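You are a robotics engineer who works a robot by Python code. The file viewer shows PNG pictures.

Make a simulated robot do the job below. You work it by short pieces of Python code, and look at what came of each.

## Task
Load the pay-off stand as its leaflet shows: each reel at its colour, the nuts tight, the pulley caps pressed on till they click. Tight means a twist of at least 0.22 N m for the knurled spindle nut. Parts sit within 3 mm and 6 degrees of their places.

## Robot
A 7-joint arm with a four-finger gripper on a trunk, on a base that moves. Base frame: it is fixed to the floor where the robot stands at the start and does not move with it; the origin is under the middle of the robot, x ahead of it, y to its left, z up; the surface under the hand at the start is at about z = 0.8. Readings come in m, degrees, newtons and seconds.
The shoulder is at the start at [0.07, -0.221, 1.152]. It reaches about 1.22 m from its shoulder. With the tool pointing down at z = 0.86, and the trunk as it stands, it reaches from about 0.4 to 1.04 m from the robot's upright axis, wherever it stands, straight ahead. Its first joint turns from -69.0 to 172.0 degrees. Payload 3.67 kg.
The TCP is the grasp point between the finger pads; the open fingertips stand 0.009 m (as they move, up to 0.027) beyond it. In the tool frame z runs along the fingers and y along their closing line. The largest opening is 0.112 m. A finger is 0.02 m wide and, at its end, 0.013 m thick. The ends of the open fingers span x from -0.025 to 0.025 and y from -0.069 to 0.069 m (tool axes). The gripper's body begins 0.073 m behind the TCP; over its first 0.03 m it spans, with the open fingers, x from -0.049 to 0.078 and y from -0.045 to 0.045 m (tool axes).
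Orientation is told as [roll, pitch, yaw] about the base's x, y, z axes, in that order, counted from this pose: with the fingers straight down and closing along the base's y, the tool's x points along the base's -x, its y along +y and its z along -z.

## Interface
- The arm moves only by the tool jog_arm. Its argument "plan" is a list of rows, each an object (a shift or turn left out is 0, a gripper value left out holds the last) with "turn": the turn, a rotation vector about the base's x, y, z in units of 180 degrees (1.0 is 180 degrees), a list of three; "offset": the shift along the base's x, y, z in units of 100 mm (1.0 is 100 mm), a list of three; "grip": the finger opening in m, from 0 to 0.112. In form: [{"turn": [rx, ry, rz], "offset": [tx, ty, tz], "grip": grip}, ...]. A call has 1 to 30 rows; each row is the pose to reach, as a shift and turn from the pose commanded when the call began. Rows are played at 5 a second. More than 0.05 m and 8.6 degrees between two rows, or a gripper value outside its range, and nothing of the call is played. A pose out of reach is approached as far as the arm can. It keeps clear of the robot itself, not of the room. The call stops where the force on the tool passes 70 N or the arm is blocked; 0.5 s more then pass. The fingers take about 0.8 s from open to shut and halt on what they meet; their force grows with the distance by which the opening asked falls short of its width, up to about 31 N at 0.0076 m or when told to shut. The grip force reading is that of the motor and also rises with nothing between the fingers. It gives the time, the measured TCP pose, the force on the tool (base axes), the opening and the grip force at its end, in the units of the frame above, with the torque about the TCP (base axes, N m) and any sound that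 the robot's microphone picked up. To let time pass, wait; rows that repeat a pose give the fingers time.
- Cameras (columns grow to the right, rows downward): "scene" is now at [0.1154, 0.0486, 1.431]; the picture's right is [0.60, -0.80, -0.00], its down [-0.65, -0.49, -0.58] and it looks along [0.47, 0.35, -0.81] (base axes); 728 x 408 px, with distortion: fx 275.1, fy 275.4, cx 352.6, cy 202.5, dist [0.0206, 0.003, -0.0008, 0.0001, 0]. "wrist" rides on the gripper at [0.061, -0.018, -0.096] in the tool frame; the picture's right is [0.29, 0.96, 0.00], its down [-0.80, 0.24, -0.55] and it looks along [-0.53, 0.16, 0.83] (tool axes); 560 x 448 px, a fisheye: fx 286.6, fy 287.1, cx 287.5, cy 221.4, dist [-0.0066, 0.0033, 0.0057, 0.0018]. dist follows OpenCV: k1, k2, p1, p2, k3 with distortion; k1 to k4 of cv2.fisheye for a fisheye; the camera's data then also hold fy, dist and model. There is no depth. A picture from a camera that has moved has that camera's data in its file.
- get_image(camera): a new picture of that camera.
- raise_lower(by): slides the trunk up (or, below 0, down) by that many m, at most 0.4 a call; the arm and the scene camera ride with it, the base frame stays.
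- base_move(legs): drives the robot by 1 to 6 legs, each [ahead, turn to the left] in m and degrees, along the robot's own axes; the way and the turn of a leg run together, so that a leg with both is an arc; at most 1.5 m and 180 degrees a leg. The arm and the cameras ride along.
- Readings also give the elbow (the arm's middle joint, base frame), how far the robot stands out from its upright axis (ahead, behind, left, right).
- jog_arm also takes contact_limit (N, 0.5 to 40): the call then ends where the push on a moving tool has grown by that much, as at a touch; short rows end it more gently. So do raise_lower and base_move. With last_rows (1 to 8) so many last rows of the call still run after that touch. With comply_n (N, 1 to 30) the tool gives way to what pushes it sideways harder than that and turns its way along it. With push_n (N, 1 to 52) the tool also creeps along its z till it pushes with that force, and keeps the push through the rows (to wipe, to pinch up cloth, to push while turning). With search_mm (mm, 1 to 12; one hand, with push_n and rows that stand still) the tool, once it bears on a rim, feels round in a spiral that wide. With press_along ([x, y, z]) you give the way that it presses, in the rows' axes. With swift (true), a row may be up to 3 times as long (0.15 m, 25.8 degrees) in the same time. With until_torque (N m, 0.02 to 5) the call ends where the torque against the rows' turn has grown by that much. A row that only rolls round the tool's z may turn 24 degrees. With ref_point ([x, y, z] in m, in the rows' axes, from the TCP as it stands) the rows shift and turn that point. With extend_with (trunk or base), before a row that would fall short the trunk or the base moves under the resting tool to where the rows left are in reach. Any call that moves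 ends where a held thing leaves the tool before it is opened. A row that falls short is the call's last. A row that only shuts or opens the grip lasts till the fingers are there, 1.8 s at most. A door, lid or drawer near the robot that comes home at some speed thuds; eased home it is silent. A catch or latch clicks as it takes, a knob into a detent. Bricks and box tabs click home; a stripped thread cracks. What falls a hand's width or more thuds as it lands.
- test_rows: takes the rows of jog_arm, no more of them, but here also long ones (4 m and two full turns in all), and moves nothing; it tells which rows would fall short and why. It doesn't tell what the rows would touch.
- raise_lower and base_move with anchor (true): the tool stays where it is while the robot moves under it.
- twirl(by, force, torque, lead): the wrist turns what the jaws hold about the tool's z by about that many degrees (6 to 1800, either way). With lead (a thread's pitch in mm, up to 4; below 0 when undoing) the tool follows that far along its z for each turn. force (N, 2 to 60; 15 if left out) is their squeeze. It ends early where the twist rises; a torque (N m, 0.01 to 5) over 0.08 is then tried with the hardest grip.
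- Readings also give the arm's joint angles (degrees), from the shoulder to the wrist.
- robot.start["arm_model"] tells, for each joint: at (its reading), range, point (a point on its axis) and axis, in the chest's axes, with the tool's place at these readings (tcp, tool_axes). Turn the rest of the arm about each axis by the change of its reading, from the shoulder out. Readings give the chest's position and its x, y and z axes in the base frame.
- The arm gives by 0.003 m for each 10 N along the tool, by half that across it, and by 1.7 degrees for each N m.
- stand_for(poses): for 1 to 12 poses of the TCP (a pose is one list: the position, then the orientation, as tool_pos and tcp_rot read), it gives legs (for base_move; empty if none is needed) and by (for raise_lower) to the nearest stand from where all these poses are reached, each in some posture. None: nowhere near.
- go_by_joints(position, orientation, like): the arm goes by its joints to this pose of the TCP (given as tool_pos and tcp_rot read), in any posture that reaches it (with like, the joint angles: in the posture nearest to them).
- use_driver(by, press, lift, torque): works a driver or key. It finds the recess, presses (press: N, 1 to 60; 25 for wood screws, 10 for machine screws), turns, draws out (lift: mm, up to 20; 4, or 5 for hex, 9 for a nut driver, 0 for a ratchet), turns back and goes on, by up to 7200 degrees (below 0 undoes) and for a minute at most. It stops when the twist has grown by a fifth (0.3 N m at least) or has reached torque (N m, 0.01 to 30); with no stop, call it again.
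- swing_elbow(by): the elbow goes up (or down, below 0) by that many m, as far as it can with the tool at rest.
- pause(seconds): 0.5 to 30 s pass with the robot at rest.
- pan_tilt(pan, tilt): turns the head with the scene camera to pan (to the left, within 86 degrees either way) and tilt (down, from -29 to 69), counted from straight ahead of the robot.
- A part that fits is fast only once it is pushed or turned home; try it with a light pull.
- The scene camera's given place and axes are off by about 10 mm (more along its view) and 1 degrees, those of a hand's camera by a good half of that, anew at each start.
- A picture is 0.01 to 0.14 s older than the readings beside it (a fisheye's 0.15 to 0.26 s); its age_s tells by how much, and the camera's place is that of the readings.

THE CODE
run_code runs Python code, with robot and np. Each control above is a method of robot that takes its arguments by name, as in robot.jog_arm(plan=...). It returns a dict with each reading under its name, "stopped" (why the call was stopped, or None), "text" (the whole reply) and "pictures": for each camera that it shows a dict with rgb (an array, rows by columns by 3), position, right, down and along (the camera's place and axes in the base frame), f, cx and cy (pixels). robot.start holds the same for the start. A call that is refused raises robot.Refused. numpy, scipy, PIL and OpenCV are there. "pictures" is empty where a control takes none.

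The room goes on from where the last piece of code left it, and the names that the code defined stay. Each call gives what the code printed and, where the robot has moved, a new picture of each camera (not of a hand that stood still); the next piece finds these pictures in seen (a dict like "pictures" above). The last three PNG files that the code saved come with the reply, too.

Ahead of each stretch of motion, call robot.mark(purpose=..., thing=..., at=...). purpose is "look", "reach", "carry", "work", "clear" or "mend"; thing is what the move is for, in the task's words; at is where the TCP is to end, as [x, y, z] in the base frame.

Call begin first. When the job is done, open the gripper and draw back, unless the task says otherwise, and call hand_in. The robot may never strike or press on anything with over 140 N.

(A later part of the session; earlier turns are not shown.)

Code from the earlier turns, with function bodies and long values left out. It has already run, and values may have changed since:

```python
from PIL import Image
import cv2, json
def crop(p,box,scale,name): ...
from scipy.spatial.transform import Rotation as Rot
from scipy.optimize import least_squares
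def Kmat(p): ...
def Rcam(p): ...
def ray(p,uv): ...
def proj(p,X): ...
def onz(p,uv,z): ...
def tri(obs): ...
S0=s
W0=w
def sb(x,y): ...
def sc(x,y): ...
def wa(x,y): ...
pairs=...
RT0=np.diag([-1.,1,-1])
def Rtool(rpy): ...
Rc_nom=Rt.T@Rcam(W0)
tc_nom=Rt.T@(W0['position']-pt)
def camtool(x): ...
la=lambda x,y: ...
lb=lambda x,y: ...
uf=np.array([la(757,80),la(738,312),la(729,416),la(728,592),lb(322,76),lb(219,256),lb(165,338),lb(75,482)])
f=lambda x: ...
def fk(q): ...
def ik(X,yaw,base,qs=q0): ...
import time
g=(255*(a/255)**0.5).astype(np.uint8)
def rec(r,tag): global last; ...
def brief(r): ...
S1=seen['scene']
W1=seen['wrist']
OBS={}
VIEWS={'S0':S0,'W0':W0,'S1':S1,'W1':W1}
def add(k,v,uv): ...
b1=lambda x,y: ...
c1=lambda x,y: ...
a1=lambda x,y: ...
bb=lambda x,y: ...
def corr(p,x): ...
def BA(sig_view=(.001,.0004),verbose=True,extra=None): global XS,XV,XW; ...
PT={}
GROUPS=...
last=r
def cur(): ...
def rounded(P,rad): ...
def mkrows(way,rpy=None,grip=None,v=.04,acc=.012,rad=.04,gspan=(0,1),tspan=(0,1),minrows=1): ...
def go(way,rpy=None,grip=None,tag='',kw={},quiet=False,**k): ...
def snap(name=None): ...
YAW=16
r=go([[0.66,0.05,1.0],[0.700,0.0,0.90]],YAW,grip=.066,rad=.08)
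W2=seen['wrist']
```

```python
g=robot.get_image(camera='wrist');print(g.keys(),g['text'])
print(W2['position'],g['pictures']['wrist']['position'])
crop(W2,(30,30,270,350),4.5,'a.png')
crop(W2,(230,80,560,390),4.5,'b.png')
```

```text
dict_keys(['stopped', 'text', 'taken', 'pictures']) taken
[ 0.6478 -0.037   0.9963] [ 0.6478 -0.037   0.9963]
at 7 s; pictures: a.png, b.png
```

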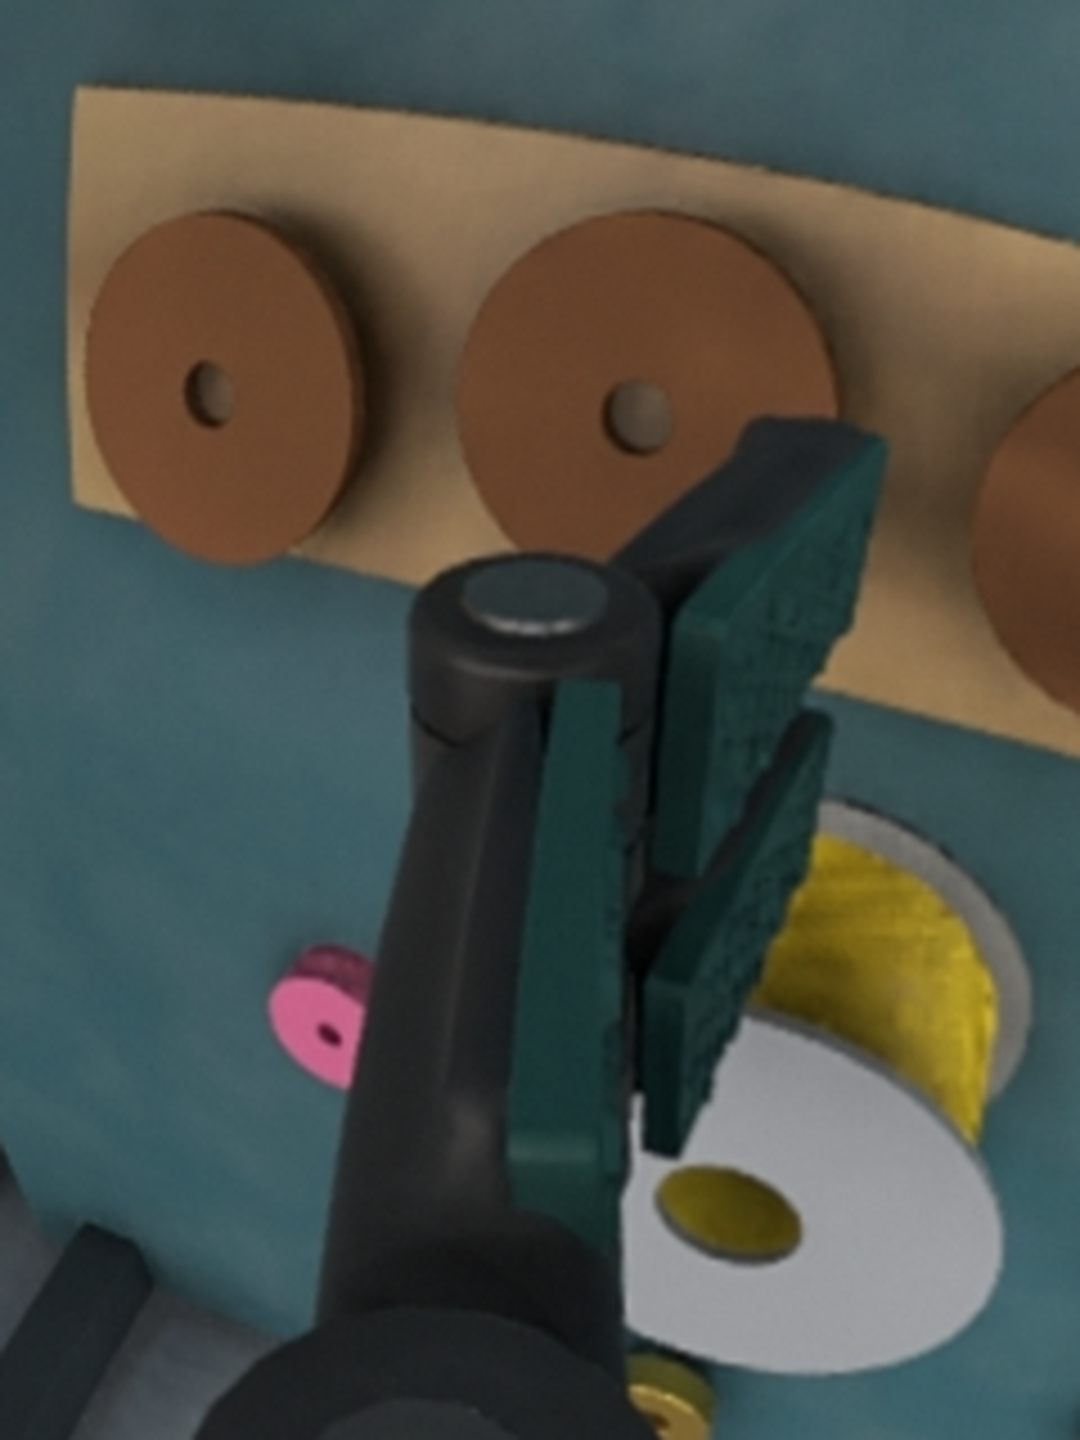

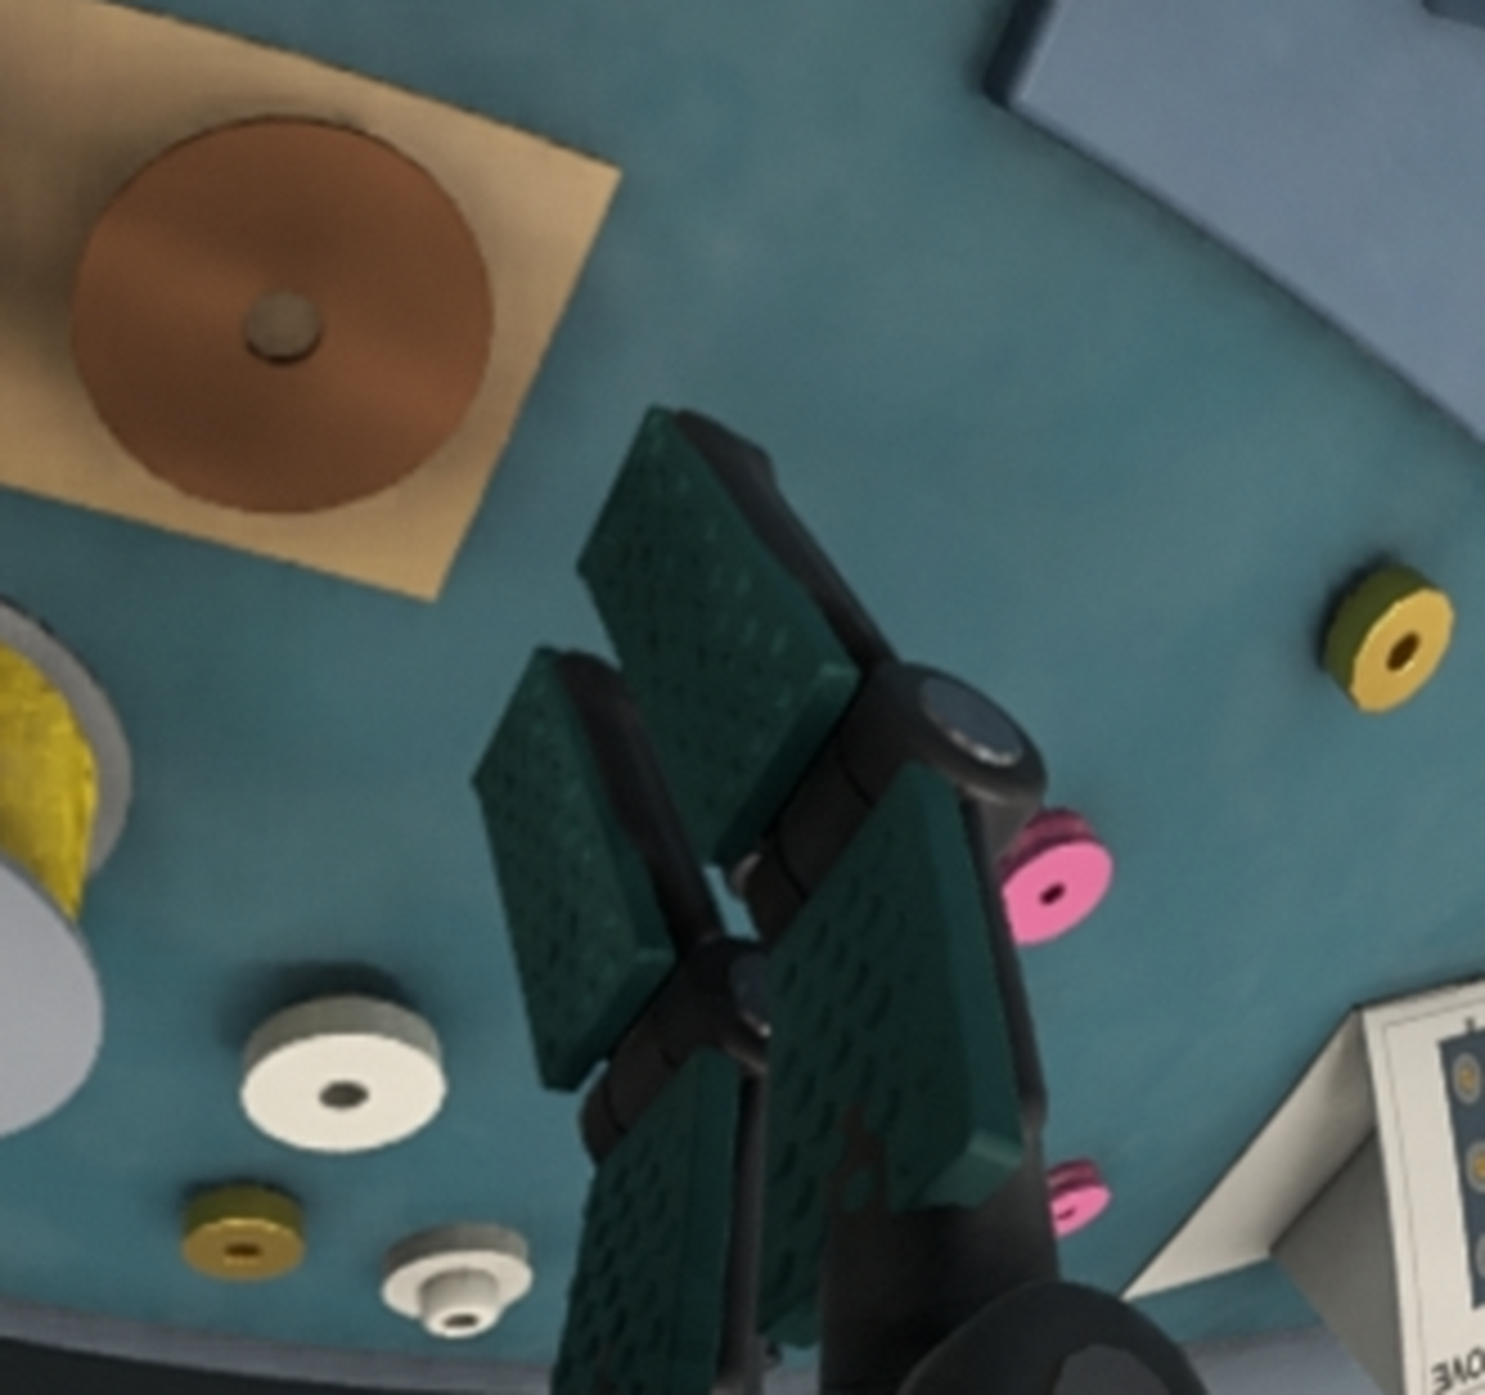

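```python
a2=lambda x,y:(30+x/4.5-.5,30+y/4.5-.5); b2=lambda x,y:(230+x/4.5-.5,80+y/4.5-.5)
for k,uv in dict(washerC=a2(209,394),washerB=a2(639,417),card3=a2(76,86),card4=a2(73,503),pink1=a2(330,1034),reelY=a2(729,1214),
  washerA=b2(283,328),card2=b2(622,172),card1=b2(435,601),plate_c=b2(1012,102),nut3=b2(1403,651),pink2=b2(1052,894),pink3=b2(1067,1214),ucone2=b2(344,1095),nut2=b2(242,1251),lc3=b2(461,1321),leafBR=b2(1360,1010)).items(): add(k,'W2',uv)
uf2=np.array([a2(886,441),a2(853,628),a2(833,718),(np.nan,np.nan),b2(654,406),b2(577,568),b2(538,648),b2(472,780)])
def toolcam(xw):
    p=dict(W0);p['position']=tc_nom;p['right'],p['down'],p['along']=Rc_nom.T
    return corr(p,xw)
# mean of the nominal mount over the readings so far
mounts=[]
for p,pos,rpy in [(W0,robot.start['tool_pos'],robot.start['tcp_rot']),(W1,[0.5125, 0.2464, 1.1124],[0,.1,32.8]),(W2,last['tool_pos'],last['tcp_rot'])]:
    R=Rtool(rpy);mounts.append((R.T@(p['position']-np.array(pos)),R.T@Rcam(p)));print(mounts[-1][0],mounts[-1][1][:,2])
BA(verbose=True)
def fing(xw,y):
    c=toolcam(xw);res=[]
    for u,(h,z) in ((uf,y[2:4]),(uf2,y[4:6])):
        X=np.array([[x,s*h,z] for s in(-1,1) for x in (y[0],y[1],-y[1],-y[0])])
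        res.append(np.nan_to_num((proj(c,X)-u)).ravel()/.7)
    return np.concatenate(res)
def f(x): return np.r_[fing(x[:6],x[6:]),(x[:3]-XW[:3])/.002,x[3:6]/.005,(x[6]-.025)/.001,(x[8]-.056)/.001,(x[10]-.0329)/.001]
rr=least_squares(f,np.r_[XW,.025,.005,.056,.009,.033,.02],x_scale=.001);print(rr.x,rr.fun);print(toolcam(rr.x[:6])['position'])
```

```text
[ 0.0617 -0.0187 -0.0976] [-0.5317  0.1582  0.8321]
[ 0.0625 -0.0193 -0.0968] [-0.532   0.1593  0.8316]
[ 0.061  -0.0185 -0.0977] [-0.5316  0.1612  0.8316]
XW [-0.0009 -0.0035 -0.0046  0.0068 -0.0026 -0.0002] sd [0.0022 0.0028 0.0038 0.0028 0.0032 0.0041]
XS [ 0.0053  0.0077  0.0036  0.0126  0.0036 -0.0143] cost 46.16099326482029 395
washerA [0.694  0.0036 0.8233] max err 0.3
washerB [ 0.7165 -0.0738  0.8234] max err 0.3
washerC [ 0.7474 -0.1469  0.8233] max err 0.2
reelK [ 0.5561 -0.1057  0.8659] max err 0.2
reelY [ 0.8109 -0.0067  0.8658] max err 0.2
ucone1 [ 0.6241 -0.2002  0.8282] max err 0.1
ucone2 [0.8272 0.1084 0.8281] max err 0.2
pink1 [ 0.8798 -0.0957  0.8183] max err 0.1
nut1 [0.971  0.0142 0.8214] max err 0.3
nut2 [0.9095 0.1345 0.8215] max err 0.3
nut3 [0.603  0.2466 0.8216] max err 0.2
cap1 [0.7352 0.1471 0.8171] max err 0.3
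spK_top [0.5188 0.1273 0.9208] max err 0.5
spK_base [0.519  0.1274 0.8173] max err 0.4
pinK_top [0.4277 0.1026 0.8667] max err 0.7
pinK_base [0.4282 0.1014 0.8184] max err 0.2
pinR_top [0.3876 0.2455 0.867 ] max err 0.2
spR_base [0.4788 0.2698 0.8194] max err 0.5
plate_c [0.5994 0.074  0.8163] max err 0.2
card1 [0.7247 0.0557 0.8095] max err 0.4
card2 [0.6487 0.0341 0.8096] max err 0.3
card3 [ 0.7157 -0.2054  0.8097] max err 0.2
card4 [ 0.7922 -0.1846  0.8098] max err 0.4
tab [0.5085 0.035  0.808 ] max err 0.2
spY_base [0.4385 0.4133 0.8196] max err 0.4
pinY_base [0.3479 0.3885 0.8193] max err 0.7
reelR [0.2863 0.6703 0.866 ] max err 0.2
ucone3 [0.3788 0.5749 0.8282] max err 0.1
lc1 [0.7614 0.2606 0.8275] max err 0.2
lc2 [0.861  0.2831 0.8275] max err 0.2
lc3 [0.9057 0.2075 0.8274] max err 0.1
pink2 [0.7025 0.2208 0.8183] max err 0.1
pink3 [0.7884 0.3812 0.8184] max err 0.1
cap2 [0.9043 0.3501 0.8171] max err 0.2
cap3 [ 0.4739 -0.1719  0.8171] max err 0.1
spY_top [0.4384 0.414  0.9205] max err 0.6
spR_top [0.4784 0.2706 0.9205] max err 0.5
pinY_top [0.3473 0.3886 0.8669] max err 0.5
plate_d [0.4797 0.4995 0.8168] max err 0.8
plate_a [0.2914 0.448  0.8165] max err 0.3
plate_b [0.4118 0.0212 0.8166] max err 0.3
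leafBR [0.6723 0.4152 0.811 ] max err 0.4
leafBL [0.4403 0.7641 0.8073] max err 0.2
leafTR [0.7812 0.4891 1.0769] max err 0.0
leafTL [0.5527 0.8266 1.077 ] max err 0.1
[-0.0015 -0.0047 -0.0007  0.001   0.0014  0.0009  0.0246  0.0051  0.0562  0.0014  0.033   0.0162] [ 0.5265 -0.5516 -0.3033 -1.5259  0.4189 -0.4582 -0.837   1.0394 -0.369   1.3423 -0.4247  0.1239  0.1686  0.4833 -0.6053 -0.3173  1.1627 -0.2181
 -0.7757 -0.2085  0.221  -0.3782  0.      0.     -0.3485  0.5186 -0.0138  0.5401  0.3983 -0.2016  0.2038  0.1509 -0.2864 -0.5974  1.9608  0.2022
  0.2734  0.182  -0.4254  0.2052  0.0915]
[ 0.0604 -0.0173 -0.0976]
at 7 s; pictures: none, as the robot has not moved
```

```python
from scipy.ndimage import map_coordinates, gaussian_filter
def BA(verbose=True):
    names=[k for k in OBS if len(OBS[k])>=2]; vk=list(VIEWS)
    vk=[v for v in vk if any(v in OBS[k] for k in names)]
    X0=np.array([PT[k] if k in PT else tri([(VIEWS[v],uv) for v,uv in OBS[k].items()])[0] for k in names])
    idx={v:[i for i,k in enumerate(names) if v in OBS[k]] for v in vk}
    uvs={v:np.array([OBS[names[i]][v] for i in idx[v]]) for v in vk}
    nv=len(vk)
    def f(x):
        xw,xs,y=x[:6],x[6:12],x[12:18];xv=x[18:18+6*nv].reshape(nv,6);X=x[18+6*nv:].reshape(-1,3)
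        res=[xw[:3]/.01,xw[3:]/.007,xs[:3]/.02,xs[3:]/.012,fing(xw,y),[(y[0]-.025)/.001,(y[2]-.056)/.001,(y[3]-.009)/.0002,(y[4]-.0329)/.001]]
        for j,v in enumerate(vk):
            k=3 if v[0]=='S' else (2 if v=='W0' else 1)
            res+= [xv[j,:3]/.0015/k,xv[j,3:]/.0006/k]
            p=corr(VIEWS[v],(xw if v[0]=='W' else xs)+xv[j])
            res.append((proj(p,X[idx[v]])-uvs[v]).ravel()/.3)
        P=dict(zip(names,X))
        for grp in GROUPS:
            z=np.array([P[k][2] for k in grp if k in P]); 
            if len(z)>1: res.append((z-z.mean())/.0003)
        return np.concatenate(res)
    r=least_squares(f,np.r_[np.zeros(12),.025,.005,.056,.009,.033,.024,np.zeros(6*nv),X0.ravel()],loss='soft_l1',f_scale=2,x_scale=.001)
    x=r.x;X=x[18+6*nv:].reshape(-1,3)
    cov=np.linalg.inv(r.jac.T@r.jac);sd=np.sqrt(np.diag(cov))
    for k,Xk in zip(names,X): PT[k]=Xk
    global XW,XS,XV,TC
    XW,XS=x[:6],x[6:12];XV=dict(zip(vk,x[18:18+6*nv].reshape(nv,6)));TC=toolcam(XW)
    print('XW',XW,'sd',sd[:6],'cam in tool',TC['position']);print('XS',XS,'fingers',x[12:18],'cost',r.cost,len(r.fun))
    for v in vk: print(v,XV[v])
    if verbose:
        for i,k in enumerate(names):
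            e={v:np.round(proj(corr(VIEWS[v],(XW if v[0]=='W' else XS)+XV[v]),PT[k])-uv,1).tolist() for v,uv in OBS[k].items()}
            print(k,PT[k],'max err',max(np.abs(v).max() for v in e.values()))
GROUPS=[g for g in GROUPS]
BA()
def cam(p): return corr(p,XW)
def toolpose(p):
    # tool pose that belongs to a wrist picture
    R=Rcam(corr(p,np.zeros(6)))@Rc_nom.T; return np.array(p['position'])-R@tc_nom,R
def circ(c,r,th): return np.c_[c[0]+r*np.cos(th),c[1]+r*np.sin(th),np.full(len(th),c[2])]
def edges(p,c,r,th,win=4.,chan=None,sign=0):
    img=np.asarray(p['rgb']).astype(float)
    U=proj(p,circ(c,r,th));T=proj(p,circ(c,r,th+.01))-U;N=np.c_[T[:,1],-T[:,0]];N/=np.linalg.norm(N,axis=1)[:,None]
    O=proj(p,circ(c,r*1.05,th))-U;N*=np.sign((N*O).sum(1))[:,None]
    t=np.arange(-win,win+.01,.25);S=U[:,None]+N[:,None]*t[None,:,None]
    V=np.stack([map_coordinates(img[...,k],[S[...,1],S[...,0]],order=3,mode='nearest') for k in range(3)],-1)
    D=gaussian_filter(V,(0,2,0),order=(0,1,0))
    G=np.linalg.norm(D,axis=2) if chan is None else -(D@np.array(chan,float))
    i=np.clip(G.argmax(1),1,len(t)-2);a=np.arange(len(th));g0,g1,g2=G[a,i-1],G[a,i],G[a,i+1]
    d=np.clip(.5*(g0-g2)/np.minimum(g0-2*g1+g2,-1e-9),-1,1)
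    return U+N*(t[i]+d*.25)[:,None],g1
def fitcircle(p,c,r,free='xyr',th=None,wins=(5,3,2),chan=None,mask=None,gmin=.6):
    c=np.array(c,float)
    if th is None: th=np.linspace(0,2*np.pi,90,endpoint=False)
    for win in wins:
        E,g=edges(p,c,r,th,win,chan);ok=g>gmin
        if mask is not None: ok&=mask(E)
        E=E[ok];d=ray(p,E);o=p['position']
        def un(x):
            cc=c.copy();rr=r
            for k,v in zip(free,x):
                if k=='r': rr=v
                else: cc['xyz'.index(k)]=v
            return cc,rr
        def f(x):
            cc,rr=un(x);Q=o+d*((cc[2]-o[2])/d[:,2])[:,None]
            return (np.hypot(Q[:,0]-cc[0],Q[:,1]-cc[1])-rr)/np.linalg.norm(cc-o)*286
        x0=[r if k=='r' else c['xyz'.index(k)] for k in free]
        s=least_squares(f,x0,loss='cauchy',f_scale=.3,x_scale=.001);c,r=un(s.x)
    return c,r,dict(n=int((np.abs(s.fun)<.6).sum()),of=len(th),med=round(float(np.median(np.abs(s.fun))),2),E=E)
def show(p,circles,name='a.png',box=None,scale=None,pts=None,pad=25,gam=1):
    th=np.linspace(0,2*np.pi,60,endpoint=False);Us=[proj(p,circ(c,r,th)) for c,r in circles]
    if box is None:
        A=np.vstack(Us);box=(int(A[:,0].min()-pad),int(A[:,1].min()-pad),int(A[:,0].max()+pad),int(A[:,1].max()+pad))
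    if scale is None: scale=max(1,int(1000/max(box[2]-box[0],box[3]-box[1])))
    a=(255*(np.asarray(p['rgb'])/255.)**gam).astype(np.uint8)
    im=np.array(Image.fromarray(a).crop(box).resize(((box[2]-box[0])*scale,(box[3]-box[1])*scale),Image.BICUBIC))
    cols=[(0,255,0),(255,0,0),(0,255,255),(255,255,0),(255,0,255)]
    for j,U in enumerate(Us):
        for u in (U+.5-box[:2])*scale-.5: cv2.circle(im,(int(round(u[0])),int(round(u[1]))),1,cols[j%5],-1)
    if pts is not None:
        for u in (np.reshape(pts,(-1,2))+.5-box[:2])*scale-.5: cv2.drawMarker(im,(int(round(u[0])),int(round(u[1]))),(255,0,255),cv2.MARKER_CROSS,9,1)
    Image.fromarray(im).save(name);return box,scale
pc=corr(W2,XW+XV['W2'])
c,rw,i=fitcircle(pc,PT['washerA'],.028);print(c,rw,i['n'],i['med'])
c2,rh,i=fitcircle(pc,PT['washerA'],.005,wins=(2,1.5));print(c2,rh,i['n'],i['med'])
show(pc,[(c,rw),(c2,rh)])
print(toolpose(W2))
```

```text
XW [-0.0025 -0.0088  0.0011  0.0016 -0.0029  0.0067] sd [0.0022 0.0018 0.0014 0.0003 0.0003 0.0017] cam in tool [ 0.061  -0.0168 -0.0904]
XS [ 0.0067  0.0127  0.009   0.0131  0.0037 -0.007 ] fingers [0.0247 0.0051 0.0564 0.009  0.0331 0.0237] cost 63.909285995096866 431
S0 [ 0.0001  0.0005  0.0001  0.0003 -0.     -0.0001]
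W0 [-0.0001  0.0015  0.0007  0.0019  0.0005 -0.0003]
S1 [ 0.0002  0.0002  0.0004 -0.      0.0001 -0.    ]
W1 [-0.0003 -0.0006 -0.0004  0.0001 -0.      0.0001]
W2 [ 0.0004  0.0003  0.     -0.0004 -0.0002 -0.0001]
washerA [0.7005 0.0007 0.8169] max err 0.2
washerB [ 0.7224 -0.0771  0.817 ] max err 0.3
washerC [ 0.7529 -0.1507  0.8169] max err 0.2
reelK [ 0.5612 -0.1079  0.8595] max err 0.2
reelY [ 0.8177 -0.0105  0.8595] max err 0.2
ucone1 [ 0.6287 -0.2031  0.8218] max err 0.1
ucone2 [0.8351 0.1049 0.8217] max err 0.2
pink1 [ 0.8862 -0.1004  0.812 ] max err 0.1
nut1 [0.9788 0.0092 0.8151] max err 0.3
nut2 [0.9179 0.1305 0.8152] max err 0.4
nut3 [0.611  0.245  0.8152] max err 0.2
cap1 [0.7428 0.1443 0.8108] max err 0.3
spK_top [0.5254 0.1261 0.9144] max err 0.4
spK_base [0.5258 0.1262 0.8107] max err 0.4
pinK_top [0.4341 0.1019 0.8602] max err 0.7
pinK_base [0.4347 0.1008 0.8117] max err 0.2
pinR_top [0.395  0.2455 0.8603] max err 0.2
spR_base [0.4866 0.2692 0.8129] max err 0.5
plate_c [0.6061 0.0721 0.8097] max err 0.2
card1 [0.7317 0.0527 0.8031] max err 0.4
card2 [0.6553 0.0316 0.8031] max err 0.3
card3 [ 0.7206 -0.2091  0.8032] max err 0.2
card4 [ 0.7977 -0.1889  0.8033] max err 0.5
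tab [0.5147 0.0336 0.8013] max err 0.2
spY_base [0.4474 0.4133 0.813 ] max err 0.4
pinY_base [0.3564 0.3892 0.8125] max err 0.7
reelR [0.2967 0.6717 0.8596] max err 0.2
ucone3 [0.3887 0.5755 0.8218] max err 0.1
lc1 [0.7699 0.2579 0.8214] max err 0.2
lc2 [0.8702 0.2798 0.8214] max err 0.2
lc3 [0.9143 0.2035 0.8214] max err 0.1
pink2 [0.7106 0.2184 0.812 ] max err 0.1
pink3 [0.7981 0.3787 0.8121] max err 0.1
cap2 [0.9145 0.3467 0.8108] max err 0.2
cap3 [ 0.4782 -0.1734  0.8108] max err 0.1
spY_top [0.447  0.4139 0.9142] max err 0.6
spR_top [0.486  0.27   0.9143] max err 0.5
pinY_top [0.3557 0.3891 0.8603] max err 0.5
plate_d [0.4895 0.4996 0.8099] max err 0.9
plate_a [0.3003 0.4491 0.8098] max err 0.3
plate_b [0.4176 0.0205 0.8098] max err 0.3
leafBR [0.6818 0.4136 0.8046] max err 0.4
leafBL [0.4522 0.7655 0.8002] max err 0.2
leafTR [0.7898 0.4859 1.0721] max err 0.0
leafTL [0.5644 0.8264 1.0713] max err 0.1
[0.7003 0.0005 0.8169] 0.030283263950649796 76 0.23
[0.7001 0.0003 0.8169] 0.004896570169145242 80 0.18
(array([ 0.702 , -0.0013,  0.899 ]), array([[-0.9596, -0.2814,  0.0024],
       [-0.2813,  0.9596,  0.0041],
       [-0.0035,  0.0031, -1.0001]]))
at 7 s; pictures: a.png
```

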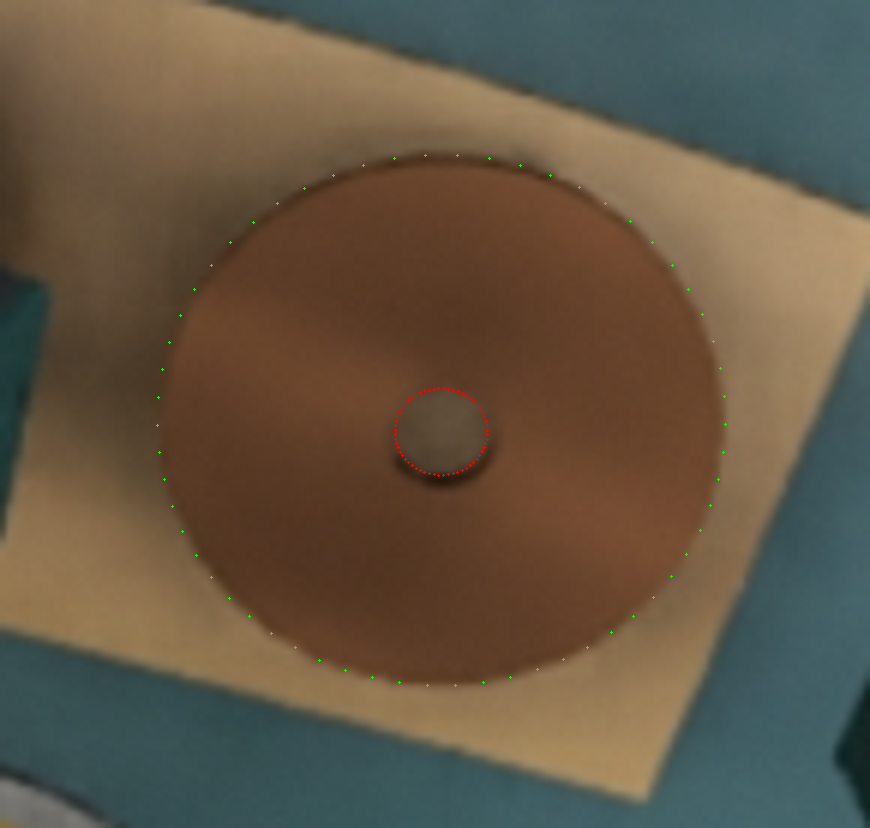

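```python
def tipz(w): return .027-(.059-np.sqrt(.059**2-(w/2-.0136)**2))
def look(name=None,wait=.3):
    global last,PW
    if wait: time.sleep(wait)
    p=robot.get_image(camera='wrist')['pictures']['wrist']
    if name: VIEWS[name]=p
    pos,R=toolpose(p);last=dict(last);last['tool_pos']=pos
    last['tcp_rot']=Rot.from_matrix(R@RT0.T).as_euler('xyz',degrees=True)
    PW=p;return cam(p)
def intool(p):
    q=dict(p)
    for k in ('position','right','down','along'): q[k]=TC[k]
    return q
def grip(w,n=1,quiet=False):
    r=robot.jog_arm(plan=[{'grip':w}]*n);rec(r,'grip')
    if not quiet: brief(r)
    return r
pc=look()
c,rw,i=fitcircle(pc,[.7003,.0005,.8169],.0302);print(c,rw,cur())
robot.mark(purpose='reach',thing='friction washer',at=[c[0],c[1],.8118+tipz(.06)])
r=go([[c[0],c[1],.87],[c[0],c[1],.8118+tipz(.06)]],YAW,v=.025,acc=.008,rad=.01)
pc=look();print(cur())
c2,rw2,i=fitcircle(pc,[c[0],c[1],.8169],.0302);print(c2,rw2,i['n'],i['med'])
show(pc,[(c2,rw2)])
```

```text
[0.7004 0.0009 0.8169] 0.0303038716820729 (array([ 0.702 , -0.0013,  0.899 ]), array([ 0.1817, -0.2014, 16.3423]))
{'stopped': None, 'time': 8.6, 'tool_pos': [0.6989, 0.0008, 0.8378], 'tcp_rot': [-0.1, 0.0, 15.8], 'force': [0.5, 0.2, 0.4], 'torque': [-0.04, 0.0, 0.0], 'gripper_width': 0.0658, 'finger_force': 0.1, 'joint angles': [136.9, 17.5, -7.6, 112.7, -19.4, -23.1, 17.3]}
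(array([0.6995, 0.0036, 0.8369]), array([-0.0594,  0.0439, 15.8959]))
[0.701  0.0013 0.8169] 0.029670663210301144 75 0.22
at 9 s; pictures: scene, wrist, a.png
```

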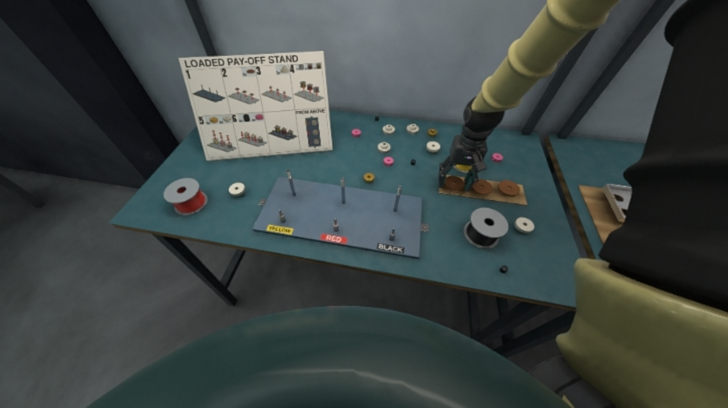

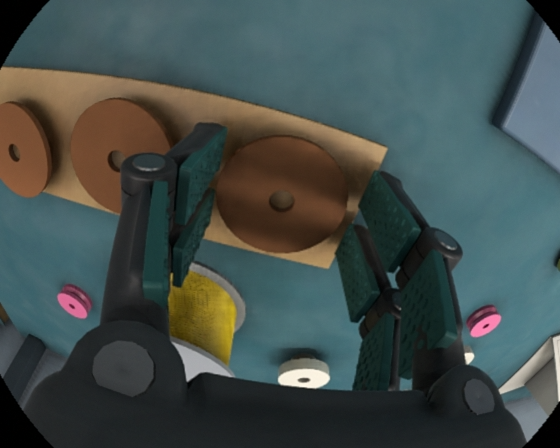

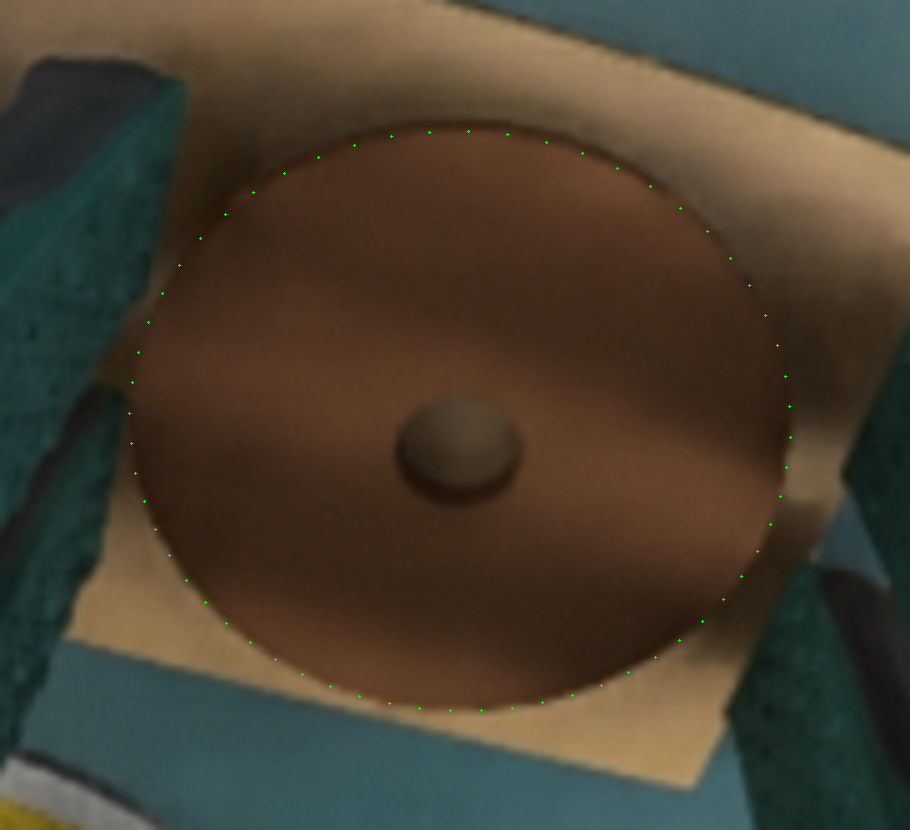

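```python
c2,_,i=fitcircle(pc,c2,.030,free='xyz',wins=(1.5,1.2));p0,e0=cur();print(c2,c2-p0,i['n'],i['med'])
d=np.array([c2[0]-p0[0],c2[1]-p0[1],(c2[2]-.0055+tipz(.06))-p0[2]]);print(d)
rows=[{'offset':(d*10).tolist()},{'offset':(d*10).tolist(),'grip':.061},{'offset':(d*10).tolist(),'grip':.053},{'offset':(d*10).tolist(),'grip':.053}]
CMD=np.array([.6984,.0022,.8376])+d
r=robot.jog_arm(plan=rows);rec(r,'g');brief(r)
pc=look();print(cur())
c3,_,i=fitcircle(pc,c2,.030,free='xyz',wins=(3,1.5,1.2));print(c3,c3-cur()[0],i['n'],i['med'])
show(pc,[(c3,.03)])
```

```text
[0.7016 0.0017 0.8157] [ 0.0021 -0.0019 -0.0212] 87 0.14
[ 0.0021 -0.0019 -0.0021]
{'stopped': None, 'time': 9.9, 'tool_pos': [0.7, -0.0004, 0.8357], 'tcp_rot': [-0.1, 0.1, 15.8], 'force': [-0.2, 0.0, 0.4], 'torque': [0.0, 0.0, -0.04], 'gripper_width': 0.0567, 'finger_force': 10.0, 'joint angles': [136.7, 17.8, -7.7, 112.5, -19.5, -23.1, 17.1]}
(array([0.6996, 0.0001, 0.8352]), array([-0.0127,  0.1225, 15.8866]))
[0.7    0.0003 0.8163] [ 0.0004  0.0002 -0.0189] 88 0.17
at 10 s; pictures: scene, wrist, a.png
```

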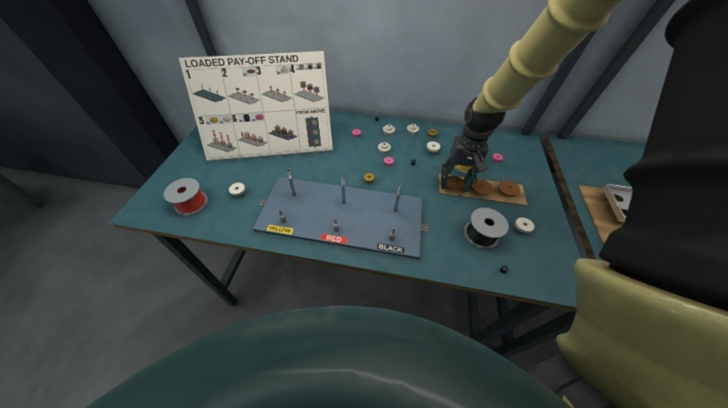

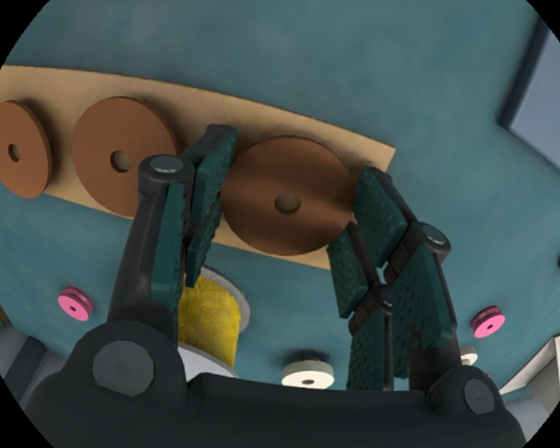

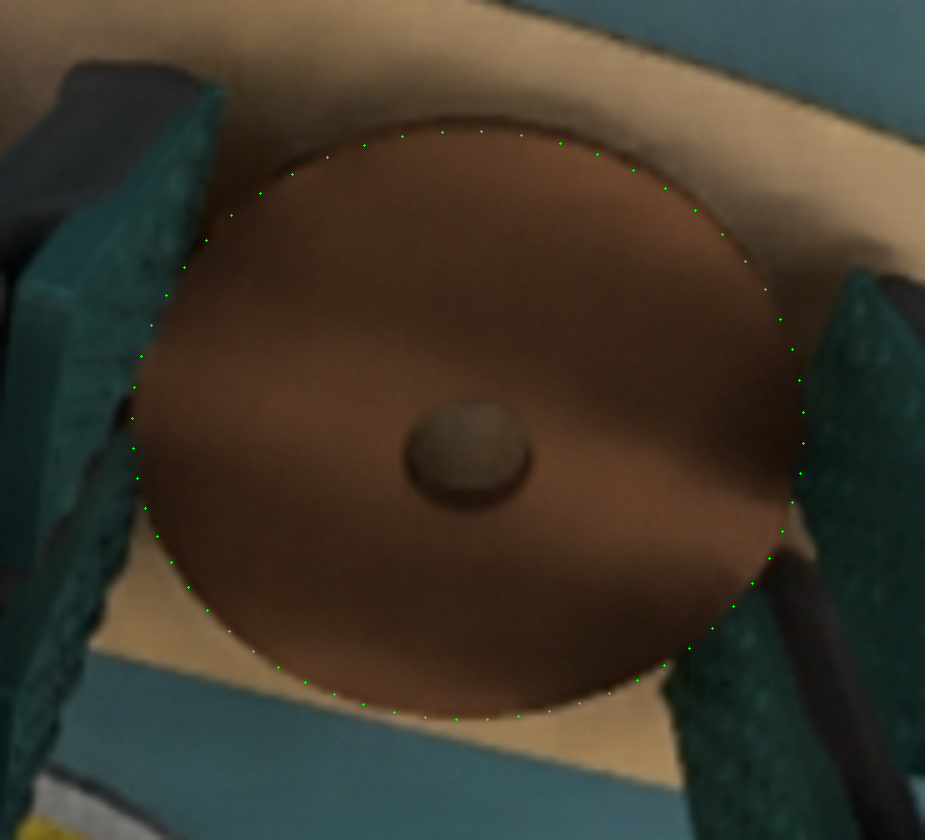

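```python
CRPY=np.array([-.05,.1,15.85])
def cur(): return CMD.copy(),CRPY.copy()
def apply_row(row):
    global CMD,CRPY
    CMD=CMD+np.array(row.get('offset',[0,0,0]))/10
    CRPY=Rot.from_matrix(Rot.from_rotvec(np.array(row.get('turn',[0,0,0]))*np.pi).as_matrix()@Rtool(CRPY)@RT0.T).as_euler('xyz',degrees=True)
def sync():
    global CMD,CRPY
    CMD=np.array(last['tool_pos'],float);CRPY=np.array(last['tcp_rot'],float)
def play(rows,quiet=False,**kw):
    global last
    r=robot.jog_arm(plan=rows,**kw);last=r
    if r['stopped'] or 'push_n' in kw or 'comply_n' in kw: sync()
    else: apply_row(rows[-1])
    if not quiet: brief(r);print('   cmd',CMD,'dev',(np.array(r['tool_pos'])-CMD)*1000)
    return r
def go(way,rpy=None,grip=None,kw={},quiet=False,tail=[],**k):
    if np.ndim(way)==1: way=[way]
    rows=mkrows(way,rpy,grip,**k)
    for g_ in tail: rows.append({**rows[-1],'grip':g_})
    assert len(rows)<=30,len(rows)
    return play(rows,quiet,**kw)
def mkrows(way,rpy=None,grip=None,v=.04,acc=.012,dec=.007,rad=.04,gspan=(0,1),tspan=(0,1),minrows=1):
    p0,e0=cur();path=rounded([p0]+list(way),rad)
    sl=np.r_[0,np.cumsum(np.linalg.norm(np.diff(path,axis=0),axis=1))];L=sl[-1]
    rv=np.zeros(3)
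    if rpy is not None:
        if np.isscalar(rpy): rpy=[0,0,rpy]
        rv=Rot.from_matrix(Rtool(rpy)@Rtool(e0).T).as_rotvec()
    ang=np.degrees(np.linalg.norm(rv))
    n=max(minrows,1)
    while True:
        st=np.array([min(v,acc*(i+1),dec*(n-i-.5)) for i in range(n)])
        fr=np.cumsum(st)/st.sum()
        ft=np.clip((fr-tspan[0])/(tspan[1]-tspan[0]),0,1)
        if st.sum()>=L and ang*np.diff(np.r_[0,ft]).max()<=8.2: break
        n+=1
    g0=last['gripper_width'];rows=[]
    for f_,t_ in zip(fr,ft):
        p=np.array([np.interp(f_*L,sl,path[:,k]) for k in range(3)])
        row={'offset':((p-p0)*10).tolist(),'turn':(rv*t_/np.pi).tolist()}
        if grip is not None and f_>gspan[0]:
            u=np.clip((f_-gspan[0])/max(gspan[1]-gspan[0],1e-6),0,1)
            row['grip']=float(grip) if abs(grip-g0)<.02 else float(np.clip(g0+(grip-g0)*u,0,.112))
        rows.append(row)
    return rows
def look(name=None,wait=.3):
    # camera placed by the commanded pose (readings are noisier); what is measured is then right relative to the hand
    global PW
    if wait: time.sleep(wait)
    p=robot.get_image(camera='wrist')['pictures']['wrist'];PW=p
    if name: VIEWS[name]=p
    pos,R=toolpose(p);q=cam(p);q['position']=q['position']-pos+CMD
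    q['dev']=pos-CMD;q['rpy']=Rot.from_matrix(R@RT0.T).as_euler('xyz',degrees=True);q['tcp']=CMD.copy()
    return q
SP={'K':np.array([.5255,.1261]),'R':np.array([.4862,.2698]),'Y':np.array([.4471,.4137])};ZTOP=.9143;ZPL=.810
robot.mark(purpose='carry',thing='friction washer',at=[*SP['K'],.846])
r=go([CMD+[0,0,.06],[.60,.075,.965],[*SP['K'],.962],[*SP['K'],.948]],YAW,rad=.05)
pc=look('W3');print(pc['dev'],pc['rpy'])
cw,_,i=fitcircle(pc,CMD+[.0004,.0002,-.0189],.030,free='xyz',wins=(3,1.5,1.2));print(cw-CMD,i['n'],i['med'])
show(pc,[(cw,.03),([*SP['K'],ZPL],.004),([*SP['K'],ZTOP],.004)],box=(200,100,400,280))
```

```text
{'stopped': None, 'time': 12.8, 'tool_pos': [0.5247, 0.1262, 0.9486], 'tcp_rot': [-0.1, 0.0, 15.8], 'force': [-0.4, -0.3, -0.4], 'torque': [0.04, 0.02, 0.0], 'gripper_width': 0.0567, 'finger_force': 10.2, 'joint angles': [151.8, 2.8, 4.9, 127.9, -11.8, -24.7, 30.6]}
   cmd [0.5255 0.1261 0.948 ] dev [-0.8  0.1  0.6]
[-0.0001  0.0005 -0.0009] [-0.1286  0.0787 15.8707]
[-0.0003 -0.0004 -0.0179] 85 0.24
at 13 s; pictures: scene, wrist, a.png
```

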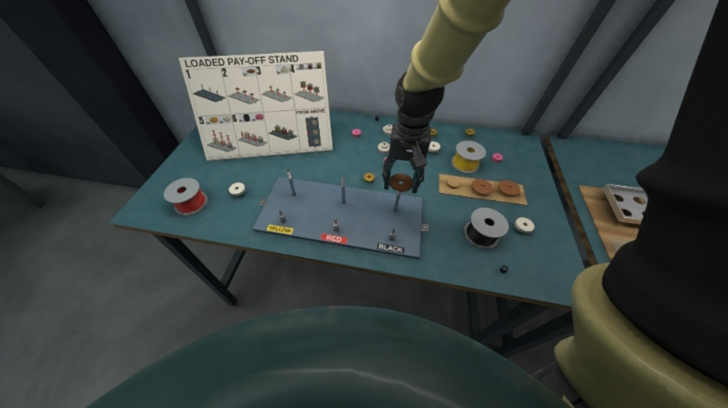

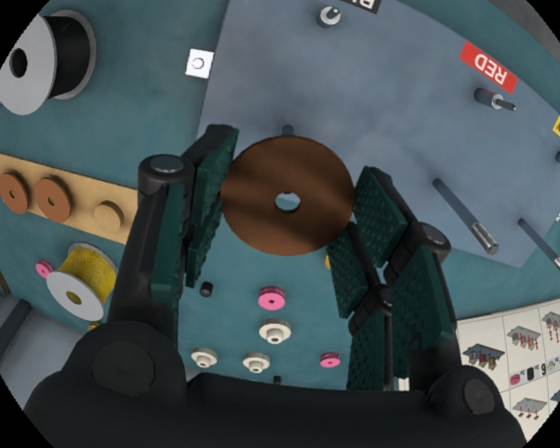

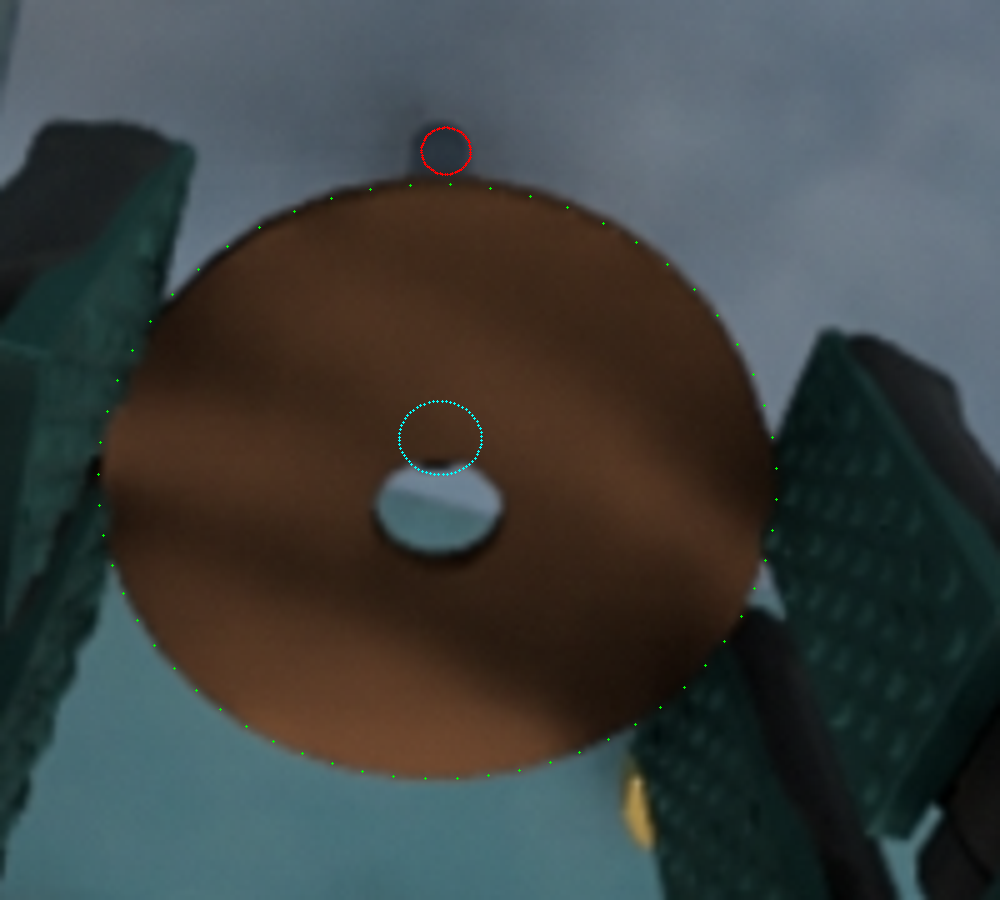

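```python
show(pc,[([*SP['K'],ZPL],.004)],box=(268,112,310,142),name='a.png',scale=20)
crop(PW,(280,0,560,290),5,'b.png')
crop(PW,(0,0,360,400),4,'c.png')
```

```text
at 13 s; pictures: a.png, b.png, c.png
```

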